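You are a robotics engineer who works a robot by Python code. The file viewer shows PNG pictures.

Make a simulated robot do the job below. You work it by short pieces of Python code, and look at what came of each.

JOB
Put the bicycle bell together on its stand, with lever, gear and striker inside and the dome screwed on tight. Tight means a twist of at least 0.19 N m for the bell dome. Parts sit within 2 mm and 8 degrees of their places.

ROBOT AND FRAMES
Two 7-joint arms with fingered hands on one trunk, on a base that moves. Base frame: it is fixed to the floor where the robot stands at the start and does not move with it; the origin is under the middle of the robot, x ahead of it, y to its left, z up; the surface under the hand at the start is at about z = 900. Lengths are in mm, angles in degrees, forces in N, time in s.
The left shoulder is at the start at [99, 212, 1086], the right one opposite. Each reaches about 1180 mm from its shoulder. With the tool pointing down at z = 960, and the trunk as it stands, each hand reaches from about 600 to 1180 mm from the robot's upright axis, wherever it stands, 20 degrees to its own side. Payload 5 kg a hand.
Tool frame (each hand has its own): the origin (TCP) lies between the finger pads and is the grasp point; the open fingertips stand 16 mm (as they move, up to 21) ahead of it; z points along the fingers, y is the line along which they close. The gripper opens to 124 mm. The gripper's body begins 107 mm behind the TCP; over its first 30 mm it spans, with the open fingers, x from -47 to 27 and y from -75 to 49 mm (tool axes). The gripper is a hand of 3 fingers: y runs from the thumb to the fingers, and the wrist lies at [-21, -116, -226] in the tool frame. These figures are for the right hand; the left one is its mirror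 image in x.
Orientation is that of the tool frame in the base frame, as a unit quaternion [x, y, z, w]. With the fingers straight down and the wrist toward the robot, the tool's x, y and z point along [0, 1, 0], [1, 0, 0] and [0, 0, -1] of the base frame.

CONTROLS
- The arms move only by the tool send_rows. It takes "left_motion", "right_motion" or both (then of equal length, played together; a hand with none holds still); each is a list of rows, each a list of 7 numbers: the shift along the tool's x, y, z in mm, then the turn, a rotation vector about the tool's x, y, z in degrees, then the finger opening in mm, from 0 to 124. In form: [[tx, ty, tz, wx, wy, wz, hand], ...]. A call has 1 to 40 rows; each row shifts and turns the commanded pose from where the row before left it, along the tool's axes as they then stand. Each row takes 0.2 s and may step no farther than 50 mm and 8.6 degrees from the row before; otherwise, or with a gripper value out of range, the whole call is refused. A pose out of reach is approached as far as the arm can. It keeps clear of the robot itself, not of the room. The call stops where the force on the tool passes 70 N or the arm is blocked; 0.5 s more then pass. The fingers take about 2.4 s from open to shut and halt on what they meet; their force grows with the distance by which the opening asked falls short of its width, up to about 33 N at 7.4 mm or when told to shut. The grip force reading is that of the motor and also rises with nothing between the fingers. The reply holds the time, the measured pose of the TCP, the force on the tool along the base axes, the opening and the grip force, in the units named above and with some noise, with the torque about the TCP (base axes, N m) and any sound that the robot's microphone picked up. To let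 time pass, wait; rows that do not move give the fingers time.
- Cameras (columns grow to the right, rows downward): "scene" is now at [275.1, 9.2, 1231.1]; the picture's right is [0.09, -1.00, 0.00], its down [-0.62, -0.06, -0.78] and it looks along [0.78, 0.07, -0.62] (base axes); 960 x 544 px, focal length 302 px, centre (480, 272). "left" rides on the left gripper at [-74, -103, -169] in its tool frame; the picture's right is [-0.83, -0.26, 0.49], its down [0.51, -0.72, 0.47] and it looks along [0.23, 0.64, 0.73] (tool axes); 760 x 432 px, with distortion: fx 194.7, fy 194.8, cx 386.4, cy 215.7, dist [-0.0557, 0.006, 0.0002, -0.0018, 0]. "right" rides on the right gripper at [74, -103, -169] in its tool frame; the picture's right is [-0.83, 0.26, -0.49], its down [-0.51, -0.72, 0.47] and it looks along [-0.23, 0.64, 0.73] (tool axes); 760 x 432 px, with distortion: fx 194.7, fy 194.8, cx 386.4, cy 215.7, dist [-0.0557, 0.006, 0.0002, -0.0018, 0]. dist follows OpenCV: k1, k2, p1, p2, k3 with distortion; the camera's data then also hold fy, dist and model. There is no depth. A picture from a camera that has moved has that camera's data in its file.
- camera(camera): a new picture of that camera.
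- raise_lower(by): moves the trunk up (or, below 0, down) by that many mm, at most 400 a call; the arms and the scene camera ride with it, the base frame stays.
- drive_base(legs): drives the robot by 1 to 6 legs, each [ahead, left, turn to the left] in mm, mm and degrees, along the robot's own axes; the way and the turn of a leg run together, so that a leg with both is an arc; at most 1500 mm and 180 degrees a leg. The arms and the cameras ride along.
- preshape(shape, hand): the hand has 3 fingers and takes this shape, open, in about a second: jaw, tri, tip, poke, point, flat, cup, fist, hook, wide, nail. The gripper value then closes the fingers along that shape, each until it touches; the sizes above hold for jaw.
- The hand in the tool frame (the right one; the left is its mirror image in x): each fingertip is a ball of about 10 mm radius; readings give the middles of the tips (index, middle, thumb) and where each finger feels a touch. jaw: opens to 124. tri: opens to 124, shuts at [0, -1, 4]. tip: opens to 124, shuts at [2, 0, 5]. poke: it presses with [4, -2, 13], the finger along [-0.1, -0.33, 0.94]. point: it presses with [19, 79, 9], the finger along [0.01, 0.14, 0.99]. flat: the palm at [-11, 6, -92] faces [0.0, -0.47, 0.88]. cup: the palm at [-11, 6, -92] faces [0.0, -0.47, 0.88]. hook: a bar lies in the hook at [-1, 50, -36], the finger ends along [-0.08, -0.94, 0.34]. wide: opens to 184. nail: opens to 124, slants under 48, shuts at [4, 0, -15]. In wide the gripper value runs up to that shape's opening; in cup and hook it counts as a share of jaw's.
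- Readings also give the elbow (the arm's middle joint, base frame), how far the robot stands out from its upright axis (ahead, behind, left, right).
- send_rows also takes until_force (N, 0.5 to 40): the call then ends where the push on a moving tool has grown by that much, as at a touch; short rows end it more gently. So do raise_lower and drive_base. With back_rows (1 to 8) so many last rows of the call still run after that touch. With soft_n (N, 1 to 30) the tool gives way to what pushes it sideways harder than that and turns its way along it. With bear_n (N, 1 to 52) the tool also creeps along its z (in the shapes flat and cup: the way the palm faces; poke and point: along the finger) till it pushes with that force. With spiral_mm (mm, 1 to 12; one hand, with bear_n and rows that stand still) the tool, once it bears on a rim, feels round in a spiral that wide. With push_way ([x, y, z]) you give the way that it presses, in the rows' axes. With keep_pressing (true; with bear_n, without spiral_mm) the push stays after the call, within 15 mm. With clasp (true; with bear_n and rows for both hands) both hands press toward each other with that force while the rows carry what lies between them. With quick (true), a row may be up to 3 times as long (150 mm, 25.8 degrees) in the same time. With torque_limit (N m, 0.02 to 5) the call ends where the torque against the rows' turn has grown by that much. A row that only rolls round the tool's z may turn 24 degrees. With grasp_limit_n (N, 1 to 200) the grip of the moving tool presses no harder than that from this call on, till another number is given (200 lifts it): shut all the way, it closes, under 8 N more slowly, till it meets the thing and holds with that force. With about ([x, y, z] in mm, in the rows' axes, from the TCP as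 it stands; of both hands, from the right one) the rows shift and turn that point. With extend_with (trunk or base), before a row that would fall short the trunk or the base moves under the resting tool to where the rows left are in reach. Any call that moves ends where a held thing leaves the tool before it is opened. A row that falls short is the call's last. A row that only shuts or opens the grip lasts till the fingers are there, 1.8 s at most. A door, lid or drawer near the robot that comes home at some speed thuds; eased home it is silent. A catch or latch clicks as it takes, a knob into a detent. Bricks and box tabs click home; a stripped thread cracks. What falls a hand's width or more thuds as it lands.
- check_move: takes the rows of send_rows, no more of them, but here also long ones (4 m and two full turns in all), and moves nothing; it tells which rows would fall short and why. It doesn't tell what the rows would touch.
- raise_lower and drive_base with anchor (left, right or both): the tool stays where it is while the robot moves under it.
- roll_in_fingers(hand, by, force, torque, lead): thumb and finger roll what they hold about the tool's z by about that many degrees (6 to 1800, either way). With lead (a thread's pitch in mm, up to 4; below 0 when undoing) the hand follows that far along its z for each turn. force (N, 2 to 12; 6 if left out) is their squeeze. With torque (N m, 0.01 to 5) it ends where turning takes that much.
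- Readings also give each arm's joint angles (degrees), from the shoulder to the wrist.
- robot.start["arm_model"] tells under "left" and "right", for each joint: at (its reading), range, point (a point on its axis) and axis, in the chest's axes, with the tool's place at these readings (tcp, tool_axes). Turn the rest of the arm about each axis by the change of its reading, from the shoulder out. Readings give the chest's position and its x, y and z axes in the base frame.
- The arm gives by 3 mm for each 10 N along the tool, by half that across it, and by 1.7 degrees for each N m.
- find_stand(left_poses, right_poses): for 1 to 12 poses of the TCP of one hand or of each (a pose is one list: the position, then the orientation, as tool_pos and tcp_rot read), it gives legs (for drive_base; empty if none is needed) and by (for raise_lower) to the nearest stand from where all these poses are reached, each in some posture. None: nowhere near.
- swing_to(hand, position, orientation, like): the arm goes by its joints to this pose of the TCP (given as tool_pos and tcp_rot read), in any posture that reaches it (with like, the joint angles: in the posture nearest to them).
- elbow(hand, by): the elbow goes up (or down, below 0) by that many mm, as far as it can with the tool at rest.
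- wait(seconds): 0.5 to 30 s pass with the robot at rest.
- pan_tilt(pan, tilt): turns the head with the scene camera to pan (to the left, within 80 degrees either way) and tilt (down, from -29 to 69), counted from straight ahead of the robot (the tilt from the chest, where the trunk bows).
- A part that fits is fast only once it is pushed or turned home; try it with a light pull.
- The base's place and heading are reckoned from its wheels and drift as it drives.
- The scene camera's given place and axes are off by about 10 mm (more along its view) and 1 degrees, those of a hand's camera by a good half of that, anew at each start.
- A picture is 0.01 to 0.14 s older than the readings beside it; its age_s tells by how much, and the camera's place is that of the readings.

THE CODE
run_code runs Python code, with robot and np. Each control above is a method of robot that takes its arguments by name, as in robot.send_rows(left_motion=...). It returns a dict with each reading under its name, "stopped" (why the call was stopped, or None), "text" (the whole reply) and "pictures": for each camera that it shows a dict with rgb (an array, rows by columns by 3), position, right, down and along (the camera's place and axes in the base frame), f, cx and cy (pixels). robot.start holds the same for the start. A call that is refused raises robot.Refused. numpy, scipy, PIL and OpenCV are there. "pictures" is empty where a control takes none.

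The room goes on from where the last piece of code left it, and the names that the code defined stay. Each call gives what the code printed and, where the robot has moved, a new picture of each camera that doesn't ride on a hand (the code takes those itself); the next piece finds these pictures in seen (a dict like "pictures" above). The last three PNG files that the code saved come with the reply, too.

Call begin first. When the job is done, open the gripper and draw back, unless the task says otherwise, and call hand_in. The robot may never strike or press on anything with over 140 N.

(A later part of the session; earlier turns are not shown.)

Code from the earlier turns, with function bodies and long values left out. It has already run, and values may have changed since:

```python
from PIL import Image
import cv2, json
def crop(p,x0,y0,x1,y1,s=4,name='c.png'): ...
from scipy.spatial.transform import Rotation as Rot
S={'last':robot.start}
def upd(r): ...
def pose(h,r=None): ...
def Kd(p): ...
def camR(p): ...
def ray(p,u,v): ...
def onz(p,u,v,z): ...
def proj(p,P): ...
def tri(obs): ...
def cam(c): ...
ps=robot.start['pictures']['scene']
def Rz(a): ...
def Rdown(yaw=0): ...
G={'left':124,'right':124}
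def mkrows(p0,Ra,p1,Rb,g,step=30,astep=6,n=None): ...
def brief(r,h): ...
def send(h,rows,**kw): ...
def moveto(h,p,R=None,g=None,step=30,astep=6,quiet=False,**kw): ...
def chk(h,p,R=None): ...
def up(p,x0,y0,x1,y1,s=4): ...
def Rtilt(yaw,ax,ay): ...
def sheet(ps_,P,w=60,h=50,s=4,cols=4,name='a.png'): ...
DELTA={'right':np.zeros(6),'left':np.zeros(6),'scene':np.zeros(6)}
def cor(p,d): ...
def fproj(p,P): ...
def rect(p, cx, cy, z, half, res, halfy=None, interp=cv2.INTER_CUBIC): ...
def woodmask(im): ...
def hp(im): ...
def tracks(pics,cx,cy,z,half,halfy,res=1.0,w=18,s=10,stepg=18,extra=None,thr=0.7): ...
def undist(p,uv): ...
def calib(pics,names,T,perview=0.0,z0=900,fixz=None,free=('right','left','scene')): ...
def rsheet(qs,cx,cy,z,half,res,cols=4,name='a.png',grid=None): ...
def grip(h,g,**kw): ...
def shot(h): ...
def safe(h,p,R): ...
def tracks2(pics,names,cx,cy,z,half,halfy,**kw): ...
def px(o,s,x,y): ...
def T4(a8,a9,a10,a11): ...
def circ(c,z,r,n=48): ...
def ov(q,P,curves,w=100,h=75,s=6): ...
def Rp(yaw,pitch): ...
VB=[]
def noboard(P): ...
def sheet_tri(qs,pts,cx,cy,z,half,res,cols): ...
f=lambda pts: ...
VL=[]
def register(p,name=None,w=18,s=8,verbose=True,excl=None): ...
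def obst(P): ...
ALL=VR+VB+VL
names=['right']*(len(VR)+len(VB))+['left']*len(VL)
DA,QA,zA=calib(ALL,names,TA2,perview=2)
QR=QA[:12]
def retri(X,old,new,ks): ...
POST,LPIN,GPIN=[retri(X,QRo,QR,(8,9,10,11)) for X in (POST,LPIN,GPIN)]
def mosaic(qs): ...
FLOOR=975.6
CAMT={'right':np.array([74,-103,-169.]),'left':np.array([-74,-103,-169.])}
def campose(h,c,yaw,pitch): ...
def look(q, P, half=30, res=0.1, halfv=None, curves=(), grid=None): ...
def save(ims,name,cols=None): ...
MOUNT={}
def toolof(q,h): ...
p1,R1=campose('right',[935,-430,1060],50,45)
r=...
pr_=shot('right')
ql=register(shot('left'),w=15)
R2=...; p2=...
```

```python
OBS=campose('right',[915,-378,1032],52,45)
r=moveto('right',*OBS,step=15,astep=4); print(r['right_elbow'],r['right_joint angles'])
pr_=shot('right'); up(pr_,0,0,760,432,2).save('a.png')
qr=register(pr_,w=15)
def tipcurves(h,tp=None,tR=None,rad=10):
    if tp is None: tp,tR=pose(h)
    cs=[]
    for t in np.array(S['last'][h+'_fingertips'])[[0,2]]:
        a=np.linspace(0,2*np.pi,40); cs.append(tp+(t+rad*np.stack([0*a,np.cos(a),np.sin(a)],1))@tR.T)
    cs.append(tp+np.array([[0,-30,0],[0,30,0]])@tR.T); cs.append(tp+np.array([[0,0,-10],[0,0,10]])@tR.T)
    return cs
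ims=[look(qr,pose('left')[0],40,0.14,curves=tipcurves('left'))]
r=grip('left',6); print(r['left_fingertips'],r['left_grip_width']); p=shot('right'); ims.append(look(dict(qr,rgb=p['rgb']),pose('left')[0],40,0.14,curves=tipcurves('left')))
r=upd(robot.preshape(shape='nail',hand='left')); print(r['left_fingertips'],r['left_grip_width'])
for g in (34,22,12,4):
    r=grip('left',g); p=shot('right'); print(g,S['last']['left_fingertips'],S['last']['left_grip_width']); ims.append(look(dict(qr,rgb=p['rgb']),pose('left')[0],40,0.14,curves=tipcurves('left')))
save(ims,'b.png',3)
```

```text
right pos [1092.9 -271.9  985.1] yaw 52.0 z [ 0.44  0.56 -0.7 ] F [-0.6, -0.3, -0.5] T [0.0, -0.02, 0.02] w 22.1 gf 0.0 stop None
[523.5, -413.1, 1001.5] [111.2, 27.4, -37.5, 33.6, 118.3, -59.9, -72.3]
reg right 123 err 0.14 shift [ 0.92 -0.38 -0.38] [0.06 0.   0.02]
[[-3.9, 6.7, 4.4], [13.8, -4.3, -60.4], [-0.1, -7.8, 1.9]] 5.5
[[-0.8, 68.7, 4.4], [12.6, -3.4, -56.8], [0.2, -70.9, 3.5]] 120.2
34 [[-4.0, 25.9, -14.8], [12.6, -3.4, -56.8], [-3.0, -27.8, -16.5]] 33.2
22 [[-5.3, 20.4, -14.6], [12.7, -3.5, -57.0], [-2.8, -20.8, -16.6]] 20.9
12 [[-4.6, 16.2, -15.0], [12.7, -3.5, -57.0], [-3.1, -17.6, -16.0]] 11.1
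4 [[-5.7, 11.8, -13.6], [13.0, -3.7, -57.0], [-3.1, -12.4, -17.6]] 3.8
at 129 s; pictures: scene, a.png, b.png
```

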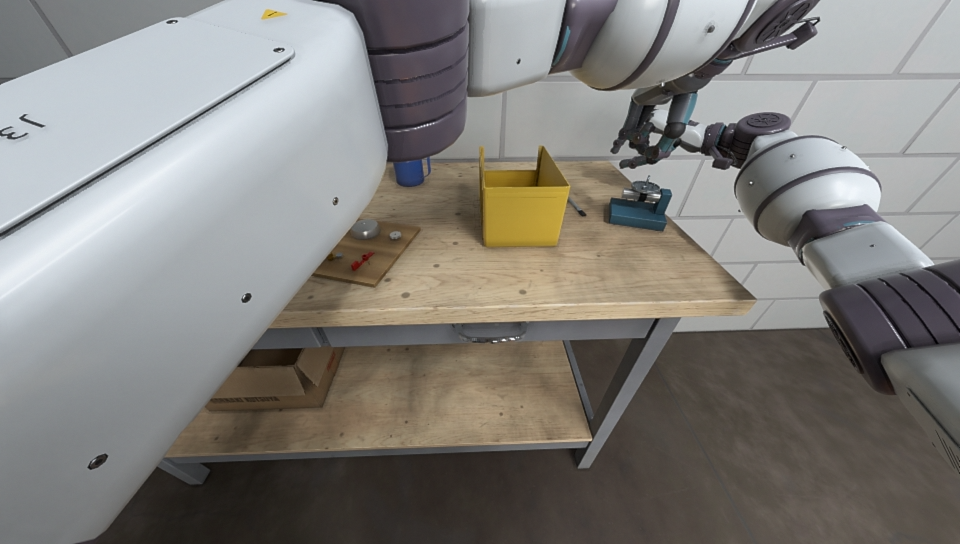

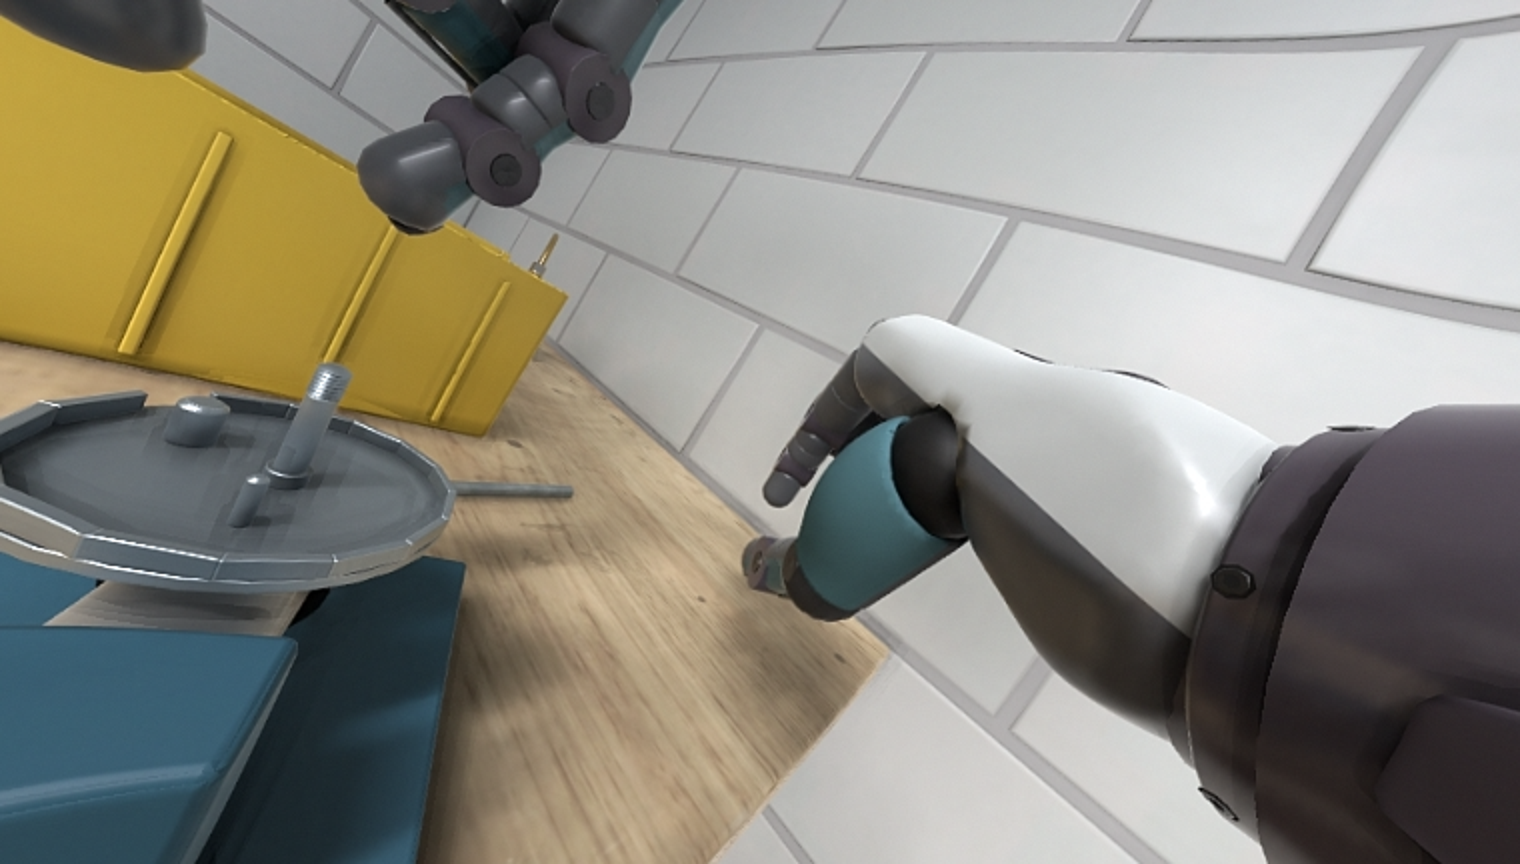

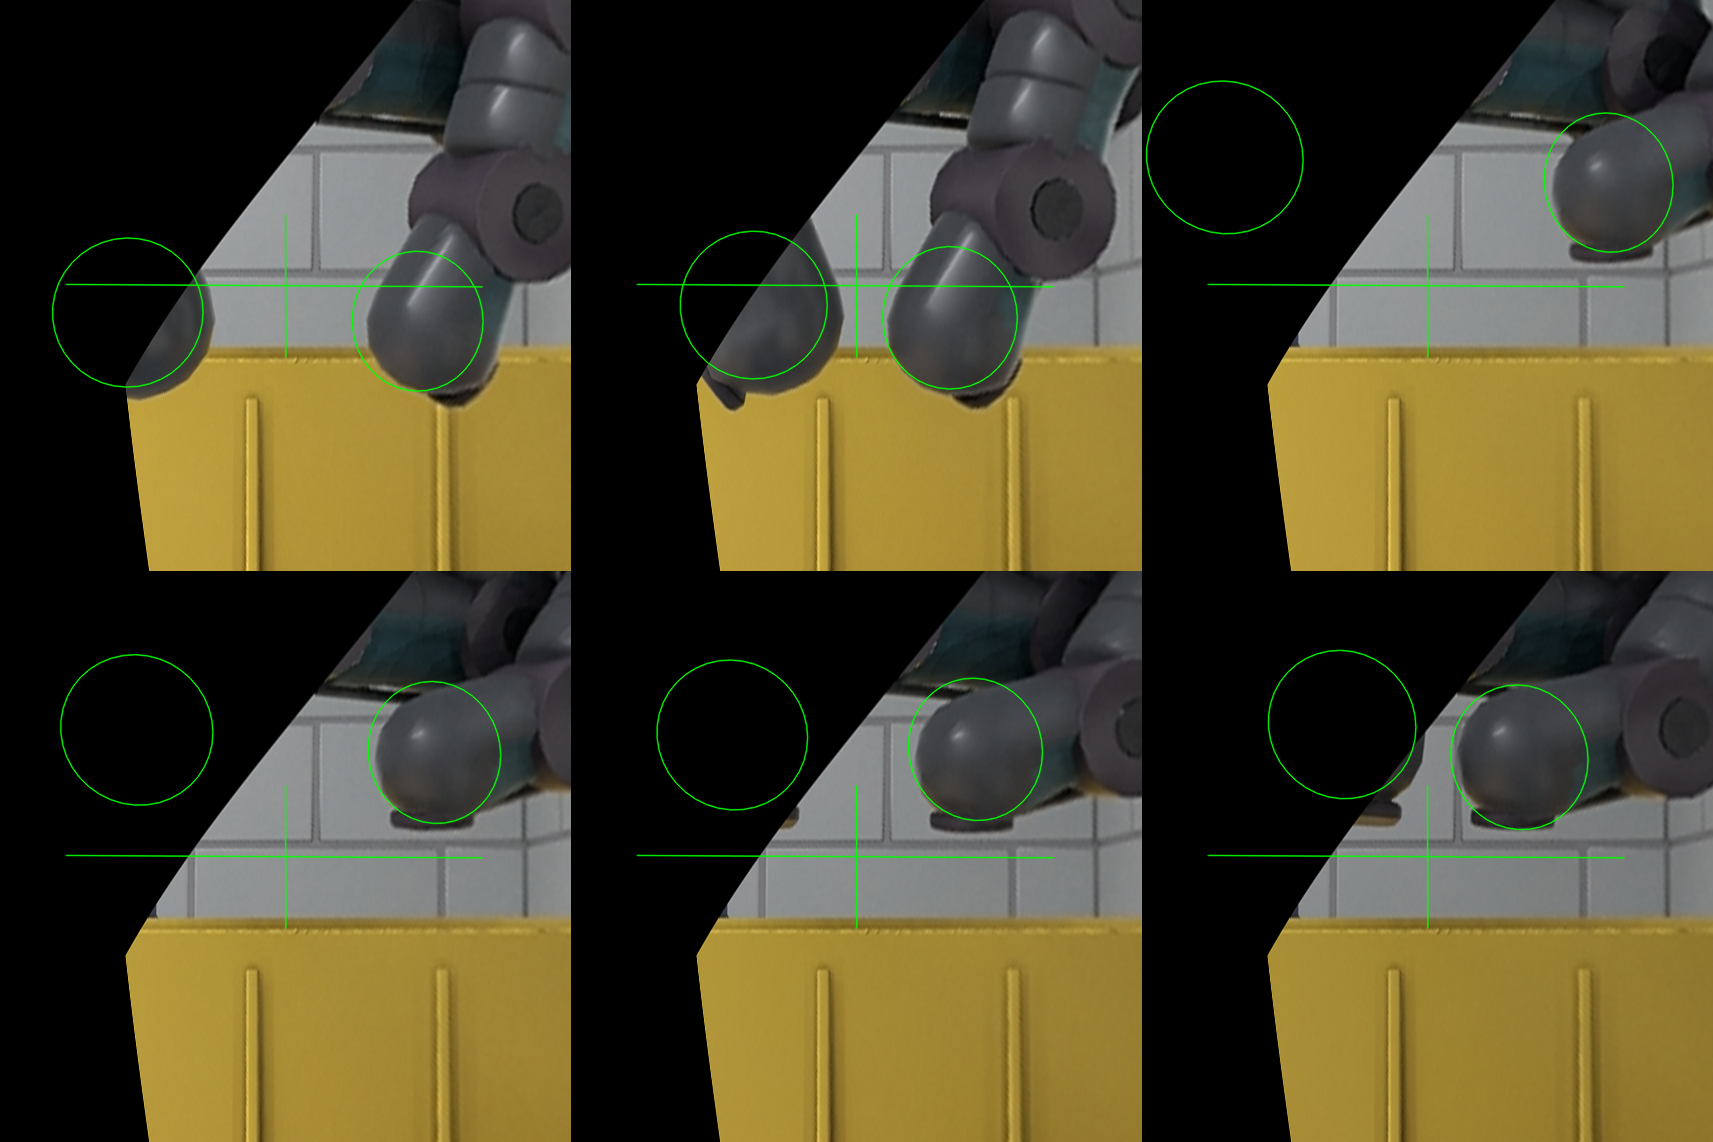

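```python
def rel(h,d=(0,0,0),rot=(0,0,0),n=1,g=None,**kw):
    # shift d and turn rot given in BASE axes, relative to the commanded pose
    if g is not None: G[h]=g
    p0,Ra=pose(h); Rb=Rot.from_rotvec(np.radians(rot)).as_matrix()@Ra
    rows=mkrows(p0,Ra,p0+np.array(d,float),Rb,G[h],n=n)
    r=send(h,rows,**kw); brief(r,h); return r
grip('left',16)
rel('left',(10,4,-35),n=4)
qr=register(shot('right'),w=15); ql=register(shot('left'),w=15)
tp,tR=toolof(ql,'left'); print(tp,S['last']['left_fingertips'],S['last']['left_grip_width'])
def ball(q,c,r):
    a=c-q['position'];a/=np.linalg.norm(a);u=np.cross(a,[0,0,1.]);u/=np.linalg.norm(u);v=np.cross(a,u);t=np.linspace(0,2*np.pi,40)
    return c+r*(np.cos(t)[:,None]*u+np.sin(t)[:,None]*v)
I_=tp+tR@[-4.5,18,-15];T_=tp+tR@[-3,-18,-15.5];C_=tp+tR@[-4,0,-15]
save([look(qr,C_,60,0.125,45,curves=[ball(qr,I_,9.5),ball(qr,T_,10)]),look(ql,C_,45,0.125,45,curves=[ball(ql,I_,9.5),ball(ql,T_,10)])],'a.png')
```

```text
left pos [ 909.8 -241.8 1006.1] yaw 22.4 z [ 0.  0. -1.] F [-0.7, 0.6, -0.2] T [0.02, 0.0, -0.01] w 15.3 gf 0.0 stop None
reg right 94 err 0.17 shift [ 1.22 -0.29 -0.66] [ 0.08 -0.01  0.02]
reg left 82 err 0.08 shift [ 0.67 -0.19  1.7 ] [-0.04 -0.11 -0.12]
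[ 910.22 -241.9  1006.23] [[-5.4, 18.1, -13.8], [13.0, -3.7, -57.0], [-2.1, -18.9, -16.8]] 15.3
at 132 s; pictures: scene, a.png
```

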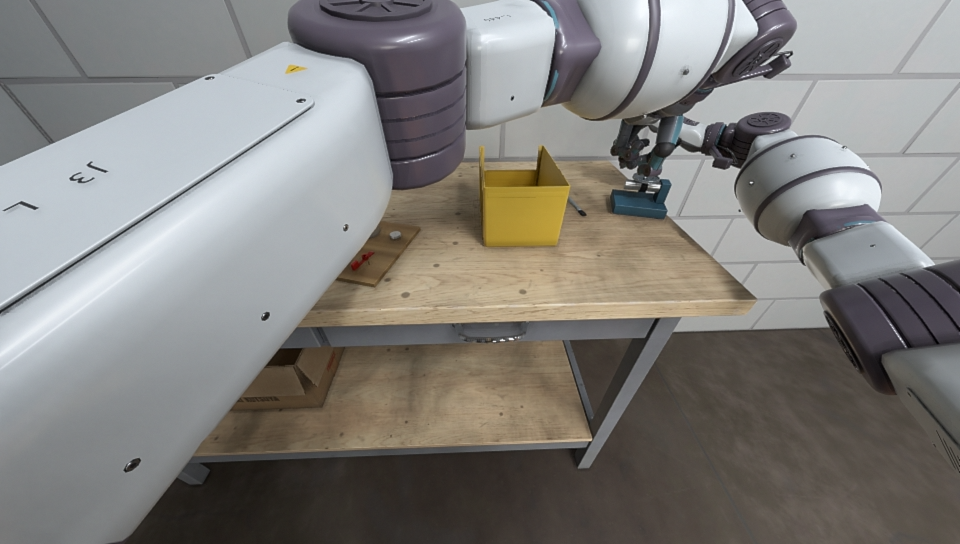

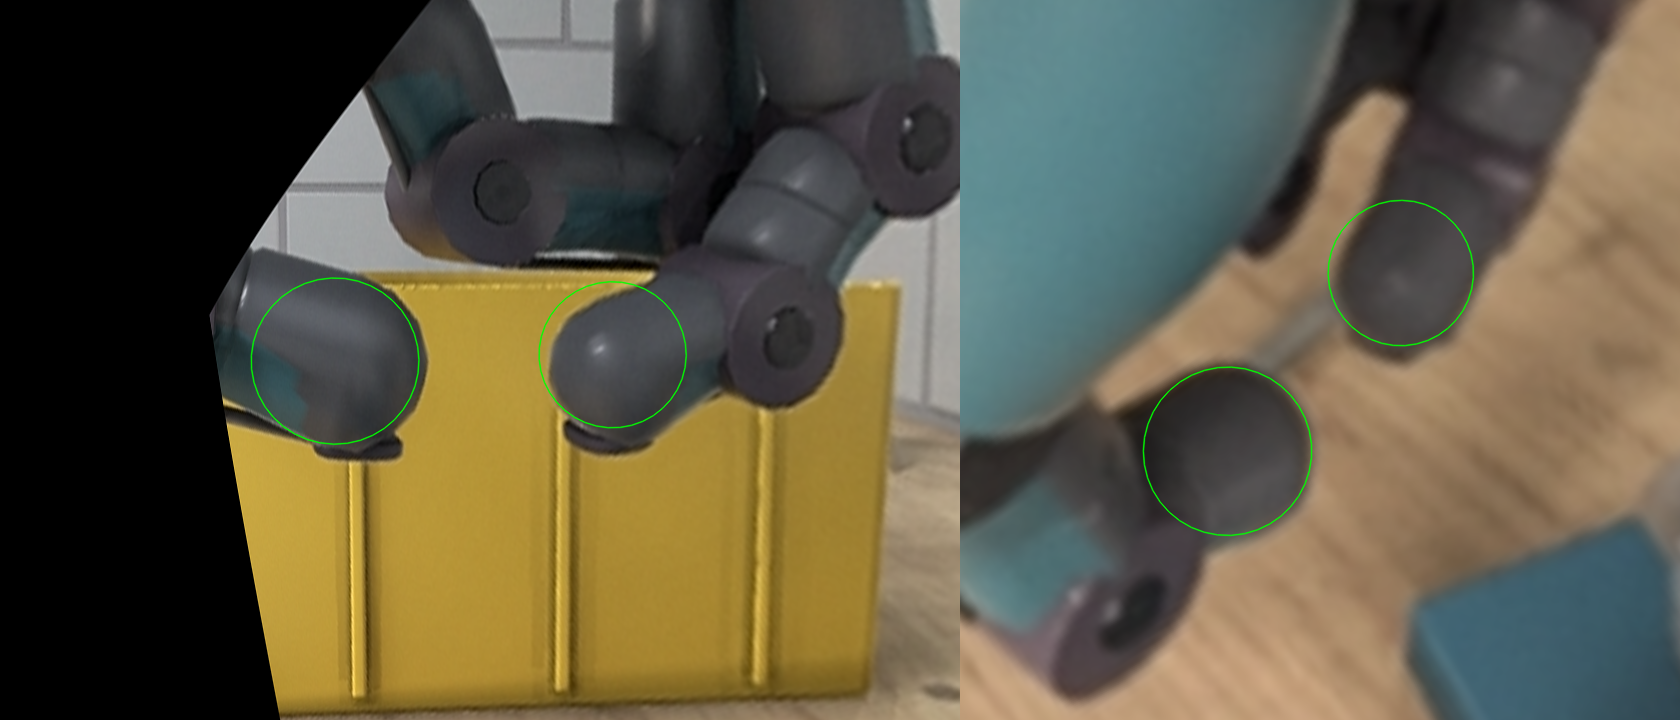

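```python
print(S['last']['text'])
up(qr,0,0,760,432,2).save('a.png'); up(ql,0,0,760,432,2).save('b.png')
save([np.array(up(ps,570,110,730,250,5)),np.array(up(seen['scene'],570,110,730,250,5))],'c.png')
```

```text
t: 131.9
left_tool_pos: [910.0, -241.8, 1006.0]
left_tcp_rot: [0.556, 0.831, 0.002, 0.001]
left_wrist_force: [-0.3, 0.0, 0.5]
left_mean force: [0.03, 0.37, -0.16]
left_wrist_torque: [0.01, -0.01, 0.02]
left_grip_width: 15.3
left_grip_force: 0.0
left_shape: nail
left_fingertips: [[-5.4, 18.1, -13.8], [13.0, -3.7, -57.0], [-2.1, -18.9, -16.8]]
left_joint angles: [139.9, -8.9, -93.9, 52.5, 67.4, -89.2, 82.9]
left_elbow: [553.1, 103.3, 1194.2]
right_tool_pos: [1092.9, -271.8, 984.9]
right_tcp_rot: [0.3, 0.873, 0.365, 0.124]
right_wrist_force: [-0.2, 0.8, -0.5]
right_mean force: [0.15, 0.24, -0.28]
right_wrist_torque: [0.02, -0.01, 0.03]
right_grip_width: 22.1
right_grip_force: 0.1
right_shape: tip
right_fingertips: [[1.8, 18.5, 4.5], [-13.2, -4.1, -57.0], [0.3, -21.2, 2.9]]
right_joint angles: [111.2, 27.5, -37.5, 33.7, 118.3, -59.8, -72.2]
right_elbow: [523.5, -413.1, 1001.5]
trunk travel left (down, up): [-275.0, 288.0]
robot x, y, heading: [1.2, -0.7, -0.1]
stands out: [1127.0, 297.0, 287.0, 559.0]
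chest position: [82.9, 0.9, 1097.5]
chest axes: [[0.8071, 0.0, -0.5904], [0.0, 1.0, 0.0], [0.5904, 0.0, 0.8071]]
head pan, tilt: [5.4, 38.7]
at 132 s; pictures: a.png, b.png, c.png
```

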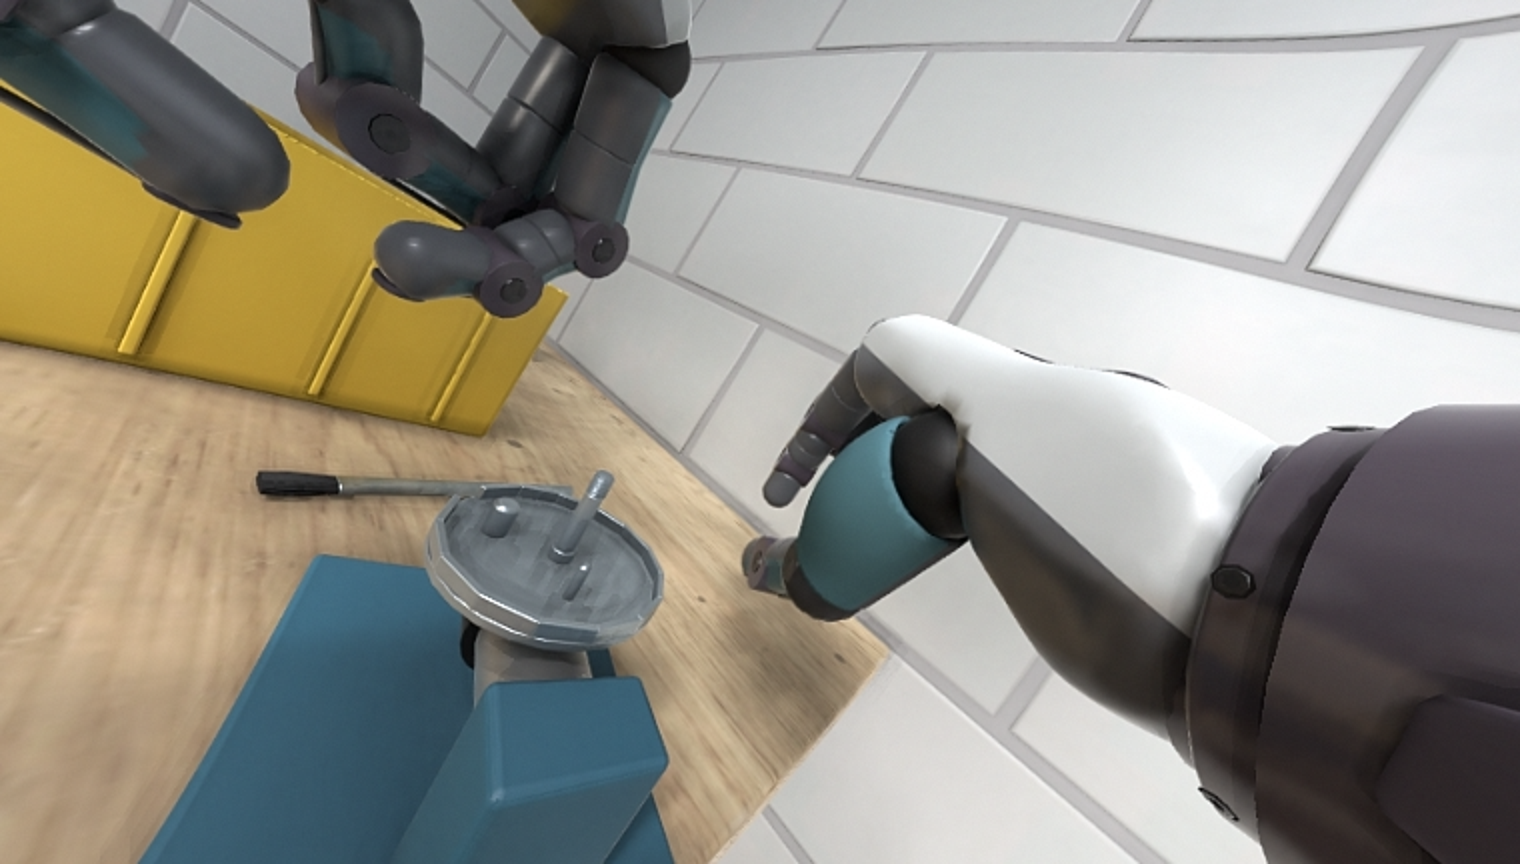

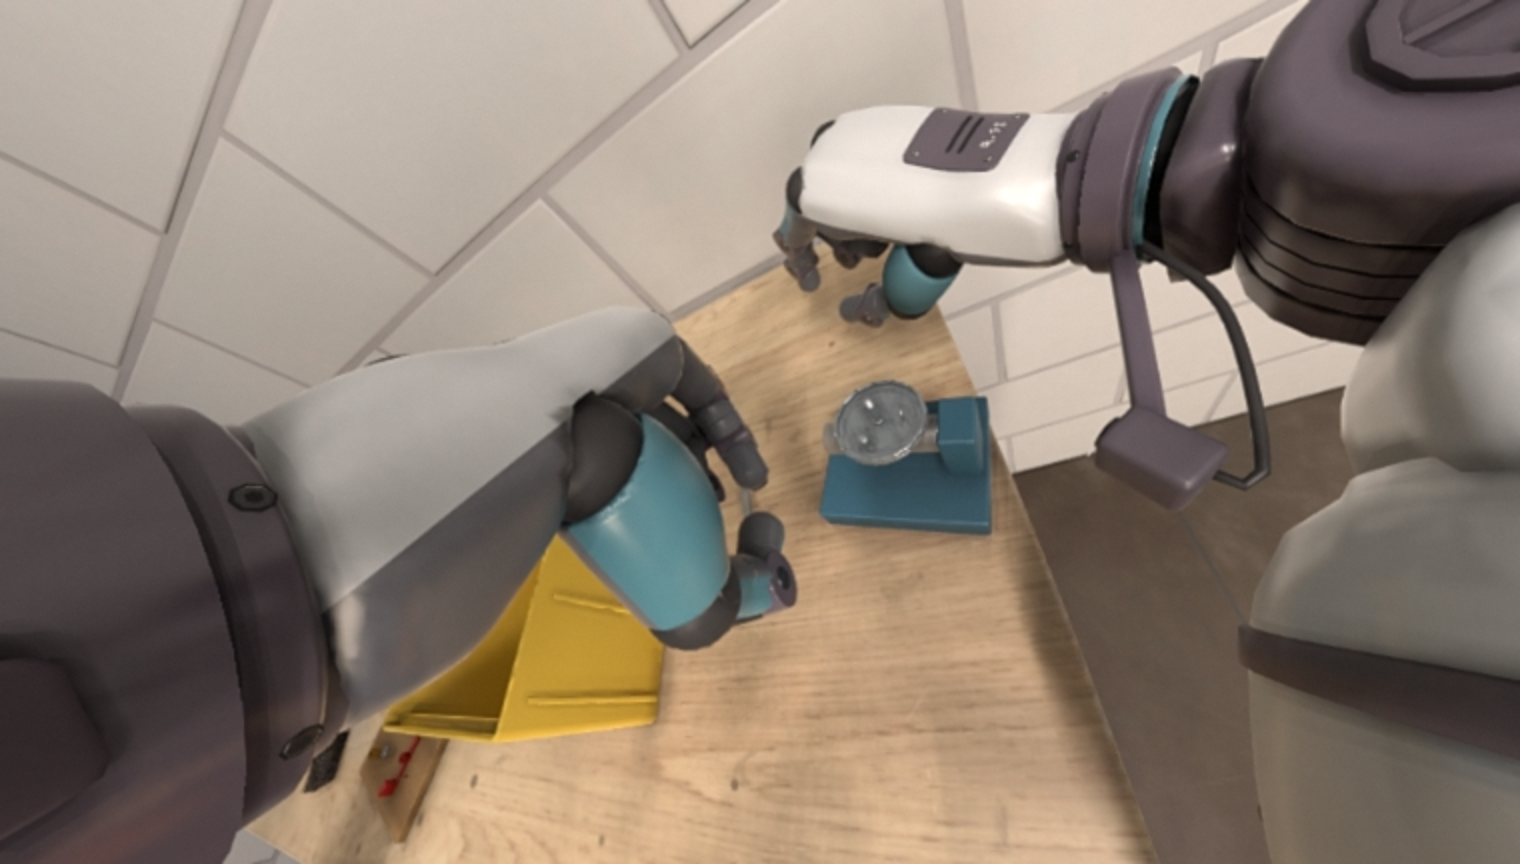

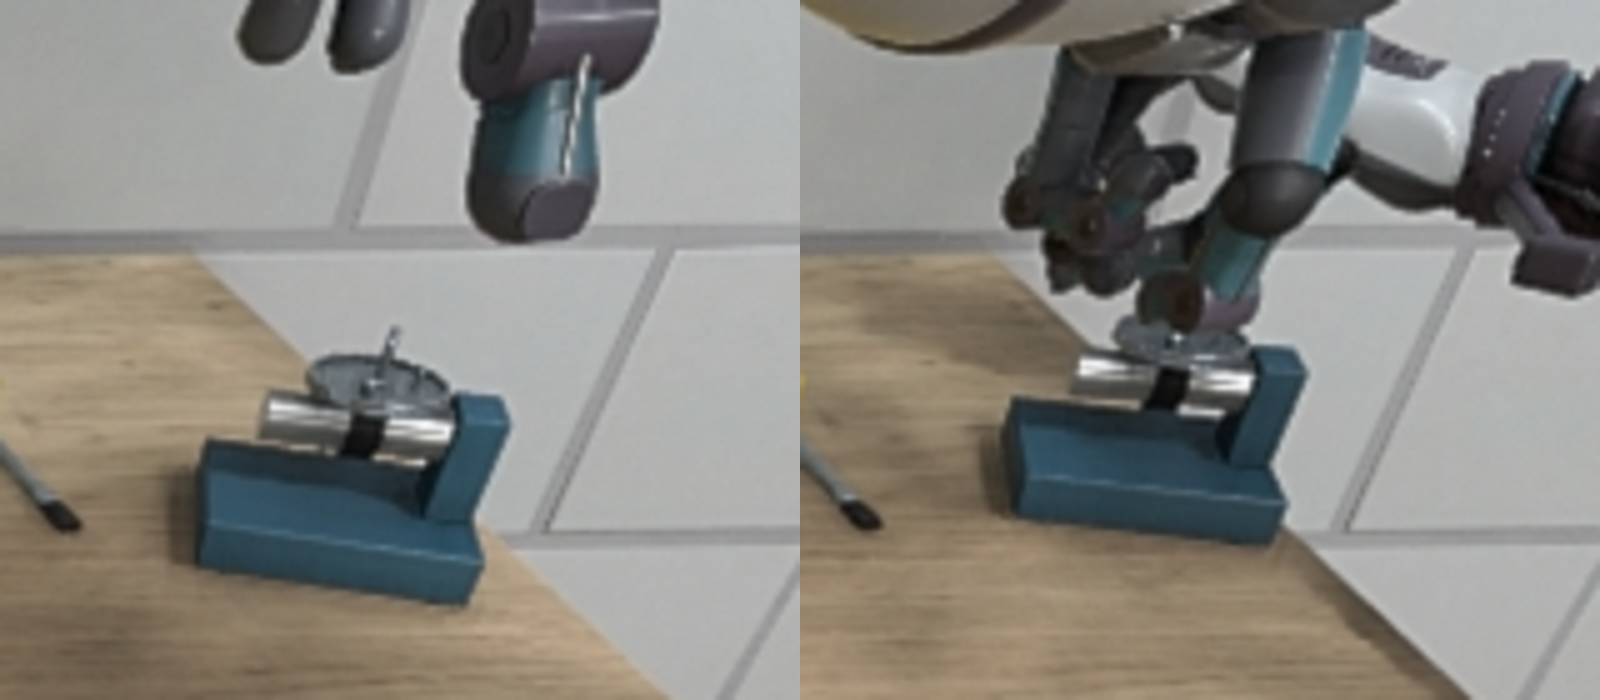

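```python
r=upd(robot.wait(seconds=3)); print([l for l in r['text'].split('\n') if 'sound' in l or 'hear' in l])
qr2=register(shot('right'),w=15); ql2=register(shot('left'),w=15)
print(np.abs(qr2['rgb'].astype(int)-qr['rgb'])[220:400,150:350].mean())
print(tri([(qr2,302,237.5),(ql2,433.5,201)]))
up(qr2,200,225,350,345,8).save('a.png'); up(ql2,400,180,510,275,9).save('b.png')
up(p,0,0,760,432,1).save('c.png')
```

```text
[]
reg right 95 err 0.17 shift [ 0.94 -0.35 -0.55] [0.08 0.   0.02]
reg left 82 err 0.08 shift [ 0.67 -0.16  1.76] [-0.04 -0.09 -0.13]
16.58423148148148
(array([ 970.72, -298.37,  999.34]), [array([-1.83,  0.16]), array([ 0.07, -0.74])])
at 136 s; pictures: scene, a.png, b.png, c.png
```

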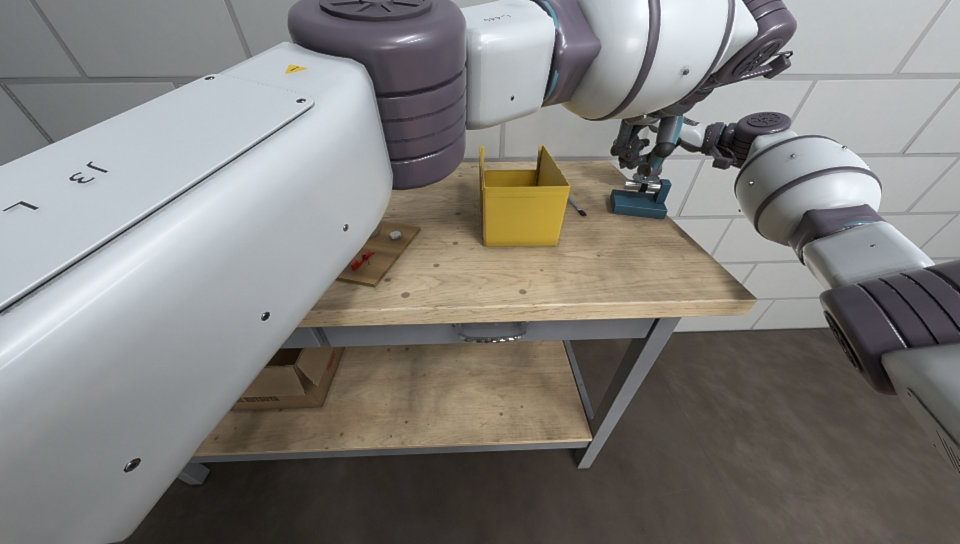

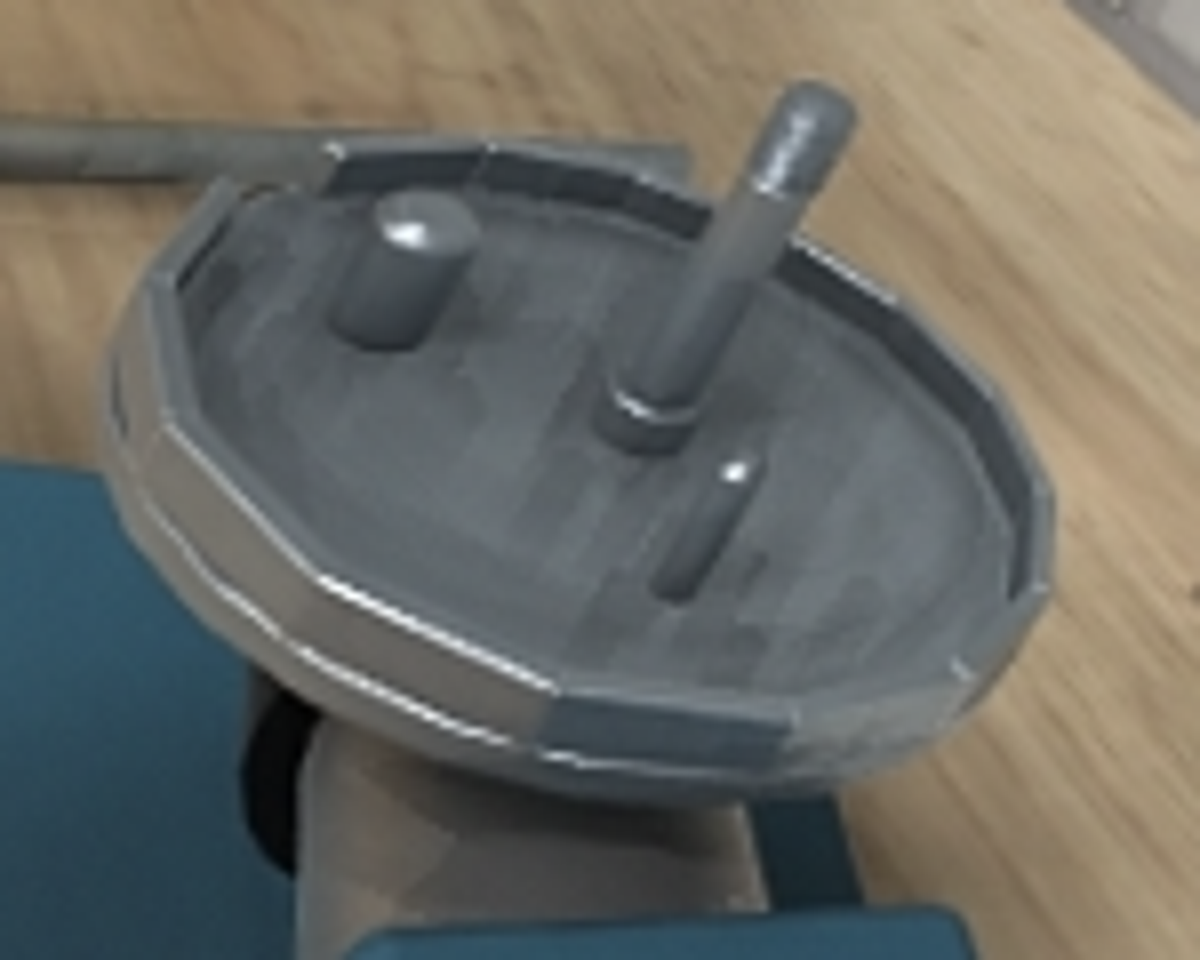

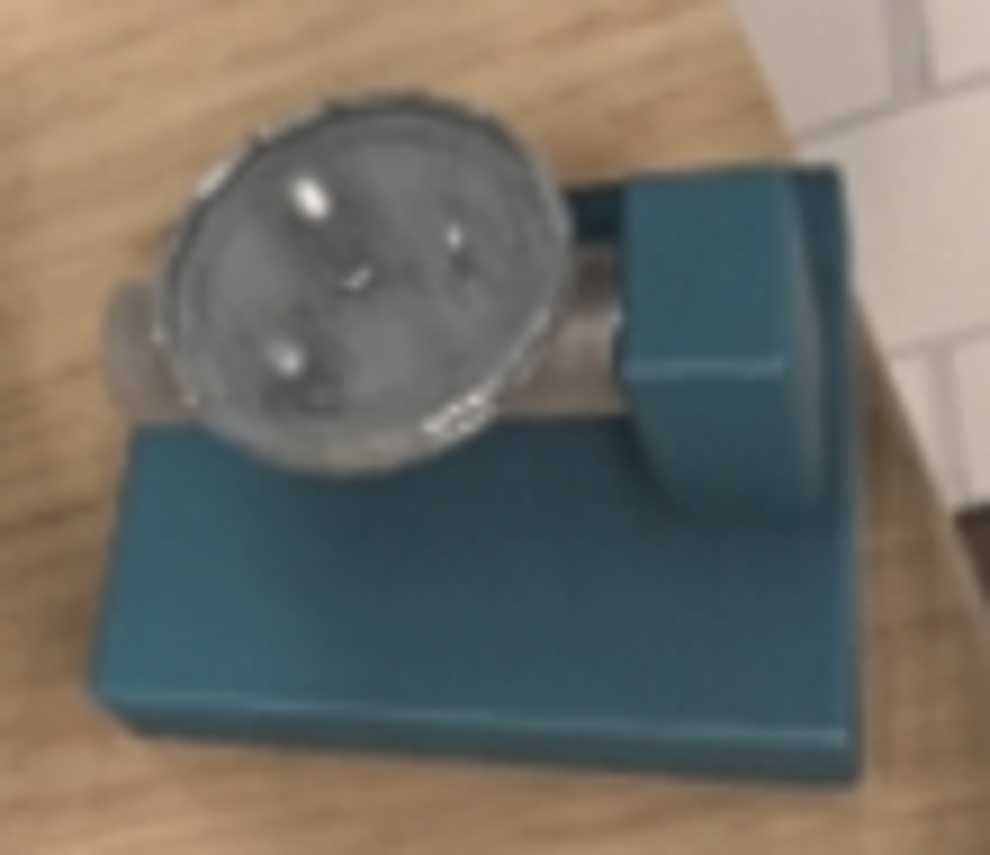

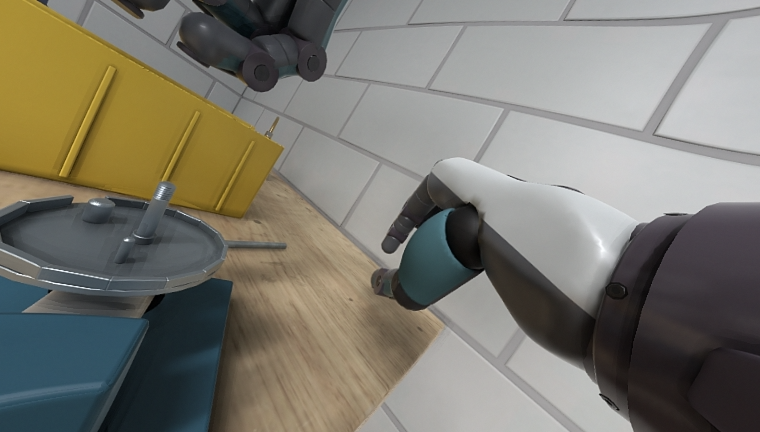

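```python
print(tri([(qr,302,237.5),(ql,433.5,201)])[0], qr['rgb'][220:400,150:350].mean(),qr2['rgb'][220:400,150:350].mean())
a_=hp(qr['rgb'])[230:400,150:350];b_=hp(qr2['rgb'])[230:400,150:350]; print(cv2.phaseCorrelate(a_,b_))
for p_,y in [([947,-262,980],22.5),([967,-312,990],-15),([971,-298,1000],-40),([971,-298,1000],30),([971,-298,1060],0)]:
    print(p_,y,safe('left',p_,Rdown(y)))
moveto('left',[890,-220,1100],Rdown(22.5))
moveto('left',[800,50,1120],Rdown(22.5))
moveto('left',[720,280,1080],Rdown(50))
VS=[qr2]
for c,y,pt in (([900,-350,1050],25,40),([940,-320,1080],10,20),([985,-310,1110],0,0)):
    p2,R2=campose('right',c,y,pt); print(p2)
    if safe('right',p2,R2):
        moveto('right',p2,R2,step=15,astep=4); VS.append(register(shot('right'),w=15))
save([look(q,[970,-298,982],36,0.09,33) for q in VS],'a.png',2)
```

```text
[ 970.78 -298.35  999.31] 111.34969444444444 94.76853703703704
((0.06058911005327161, -0.012348637724329592), 0.9961989860534668)
[947, -262, 980] 22.5 True
[967, -312, 990] -15 True
[971, -298, 1000] -40 True
NOT OK [971, -298, 1000] left hand would fall short: row 2 (row 2: joint 2 at its end (1 is at the shoulder); short by 30.0 mm and 3.0 degrees; no clear posture reaches the last pose from here; it does with the base 71.0 mm ahead and -71.0 to the left; it does with the tool turned by [-8.0, -29.0, 0.0] degrees about the base axes; with extend_with the robot looks for a place from which the rows are in reach)
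left fingertips at the last pose, as now bent (base frame): [[990.0, -293.0, 1013.0], [962.0, -289.0, 1056.0], [957.0, -310.0, 1016.0]]
[971, -298, 1000] 30 False
[971, -298, 1060] 0 True
left pos [ 891.9 -219.5 1099.8] yaw 22.4 z [-0.   -0.01 -1.  ] F [0.4, -0.5, -0.1] T [0.0, 0.03, 0.0] w 15.3 gf 0.1 stop None
left pos [ 798.5   49.5 1121.6] yaw 22.8 z [ 0.  0. -1.] F [0.5, 1.2, -0.1] T [0.03, 0.0, 0.0] w 15.3 gf 0.0 stop None
left pos [ 718.5  279.4 1080.1] yaw 49.8 z [-0.  0. -1.] F [0.8, -0.2, -0.2] T [0.02, 0.03, 0.0] w 15.3 gf 0.1 stop None
[1101.24 -337.81  986.75]
right pos [1099.8 -338.2  988.8] yaw 25.0 z [ 0.58  0.27 -0.77] F [0.2, 0.0, 0.7] T [-0.02, -0.04, 0.01] w 22.1 gf 0.1 stop None
reg right 124 err 0.10 shift [-0.1  -0.32  0.04] [-0.02 -0.    0.01]
[1105.09 -366.03  956.42]
right pos [1104.9 -367.5  955.2] yaw 9.9 z [ 0.34  0.07 -0.94] F [1.0, -0.4, 0.2] T [-0.02, 0.0, -0.02] w 22.1 gf 0.0 stop None
reg right 145 err 0.09 shift [-0.3  -0.12  0.25] [ 0.17 -0.11 -0.  ]
[1088. -384.  941.]
right pos [1087.7 -383.7  939.5] yaw -0.0 z [-0.01 -0.   -1.  ] F [0.2, -0.4, -0.9] T [-0.02, 0.01, -0.01] w 22.1 gf 0.1 stop None
reg right 98 err 0.14 shift [ 0.66  0.51 -0.05] [ 0.19 -0.13 -0.09]
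at 149 s; pictures: scene, a.png
```

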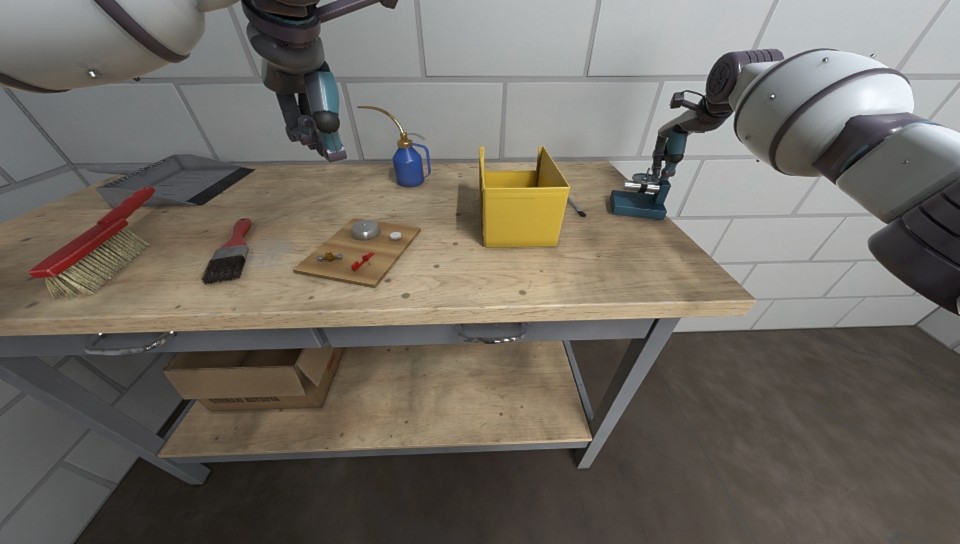

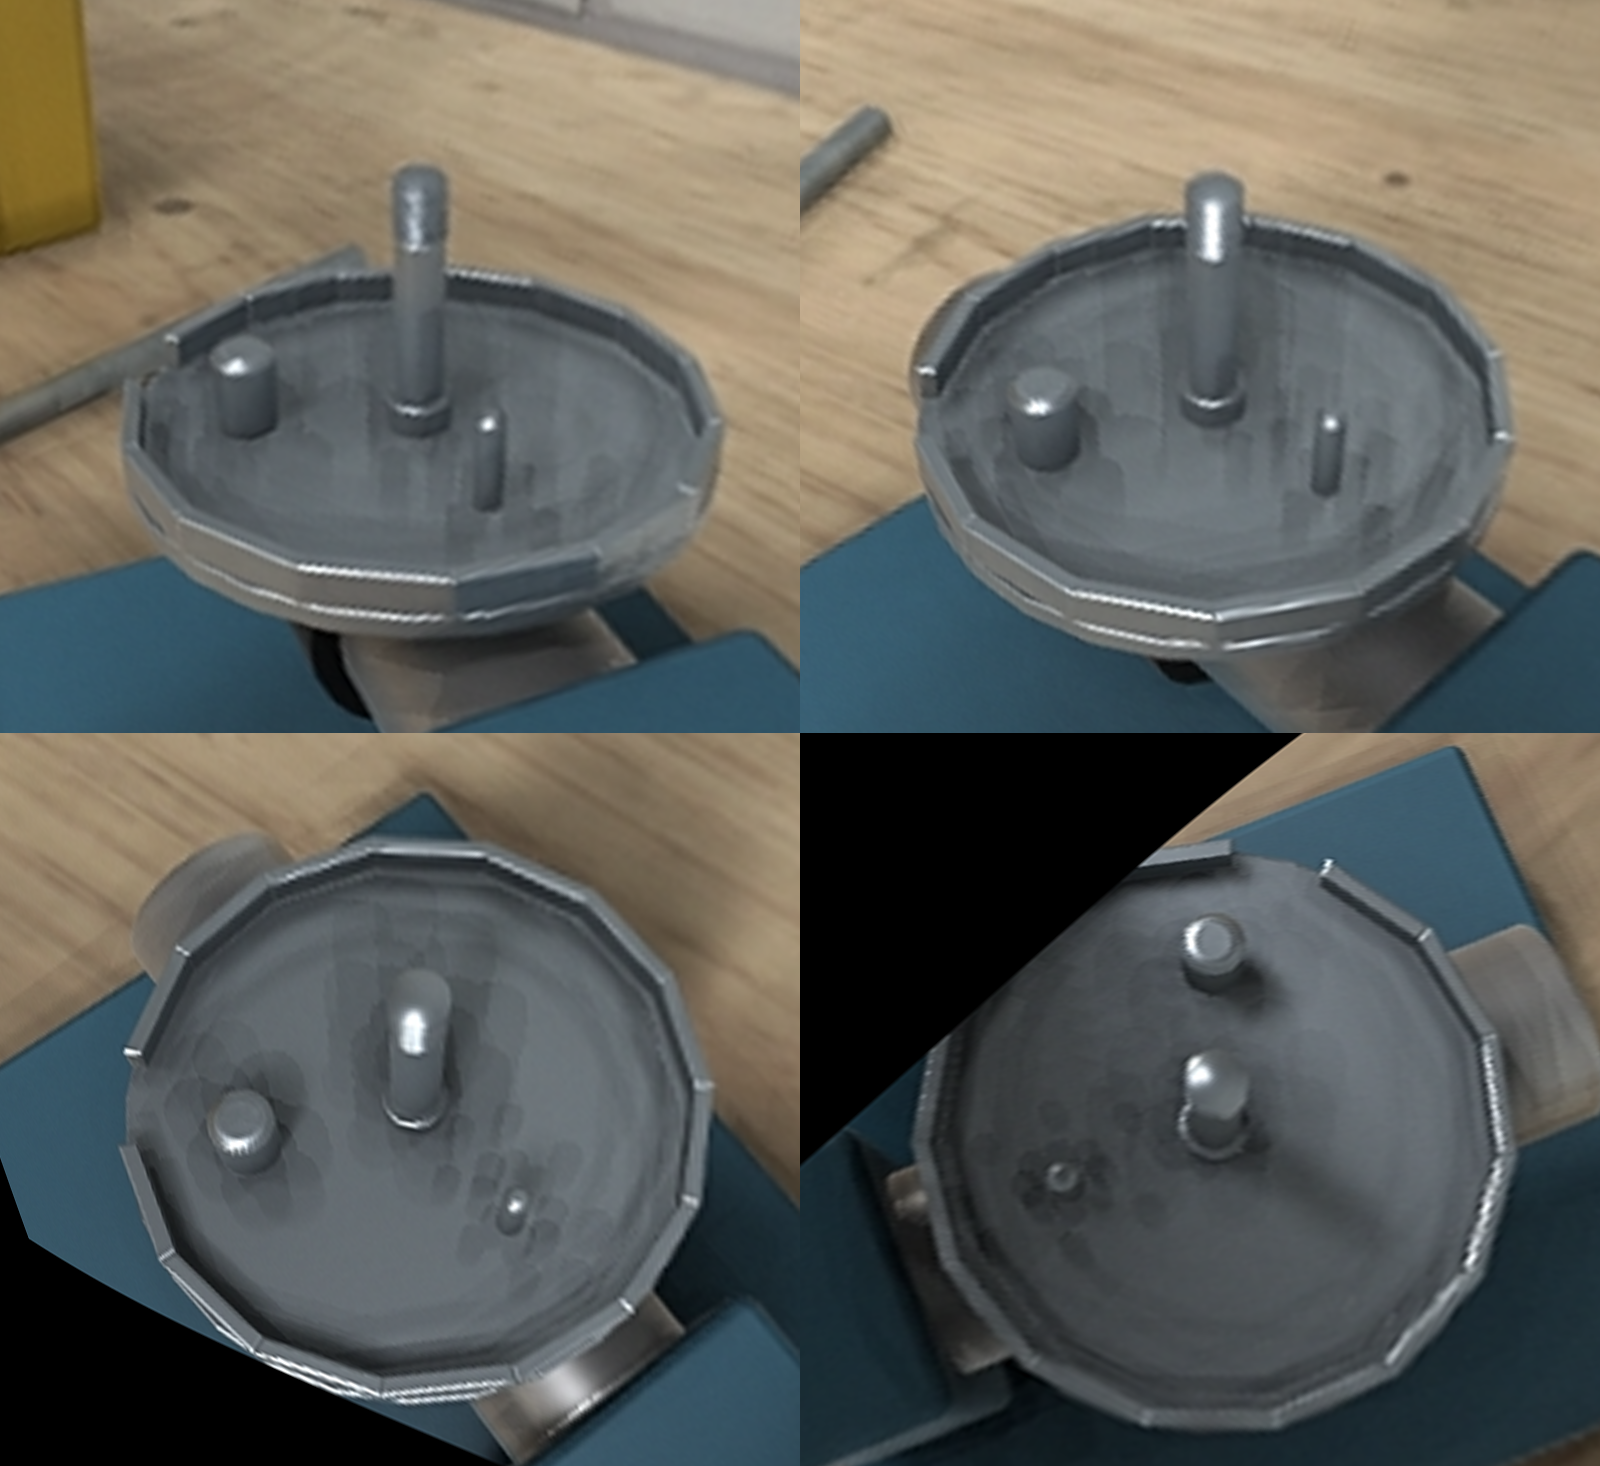

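```python
LK=[look(q,[970,-298,982],36,0.09,33) for q in VS]
def ltri(LK,qs,pts,W=800,H=733,cols=2):
    obs=[]
    for x,y in pts:
        k=int(y//H)*cols+int(x//W); obs.append((qs[k],)+LK[k][1](x%W,y%H))
    X,e=tri(obs); print(X,np.abs(e).max().round(2)); return X
OLD=(POST.copy(),LPIN.copy(),GPIN.copy())
POST=ltri(LK,VS,[(419,178),(1215,190),(419,996),(1218,1078)])
LPIN=ltri(LK,VS,[(243,349),(1044,384),(241,1116),(1214,941)])
GPIN=ltri(LK,VS,[(491,416),(1333,417),(516,1199),(1061,1176)])
for a in (OLD,(POST,LPIN,GPIN)):
    d=a[1]-a[2]; print(np.degrees(np.arctan2(d[1],d[0])),np.linalg.norm(d[:2]),np.linalg.norm((a[0]-a[1])[:2]),np.linalg.norm((a[0]-a[2])[:2]))
def basecurves(): return [circ(POST,POST[2]-0.3,2.4),circ(POST,FLOOR+3,3.2),circ(LPIN,LPIN[2],2),circ(LPIN,FLOOR,3),circ(GPIN,FLOOR,1.2),circ(GPIN,GPIN[2]-.5,1.2),circ(POST,FLOOR+4,27)]
save([look(q,[970,-298,982],36,0.09,33,curves=basecurves()) for q in VS],'a.png',2)
rsheet([QR[9],VS[2]],945,-290,923,100,0.25,cols=2,name='b.png',grid=20)
```

```text
[ 972.3  -297.66  999.43] 0.7
[ 958.65 -289.45  983.23] 0.82
[ 969.84 -312.12  984.12] 0.33
112.59255933894238 25.44843898301363 16.1890358588775 14.361692867972474
116.26569785676195 25.28399834261334 15.935648496648014 14.669040362851964
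at 149 s; pictures: a.png, b.png
```

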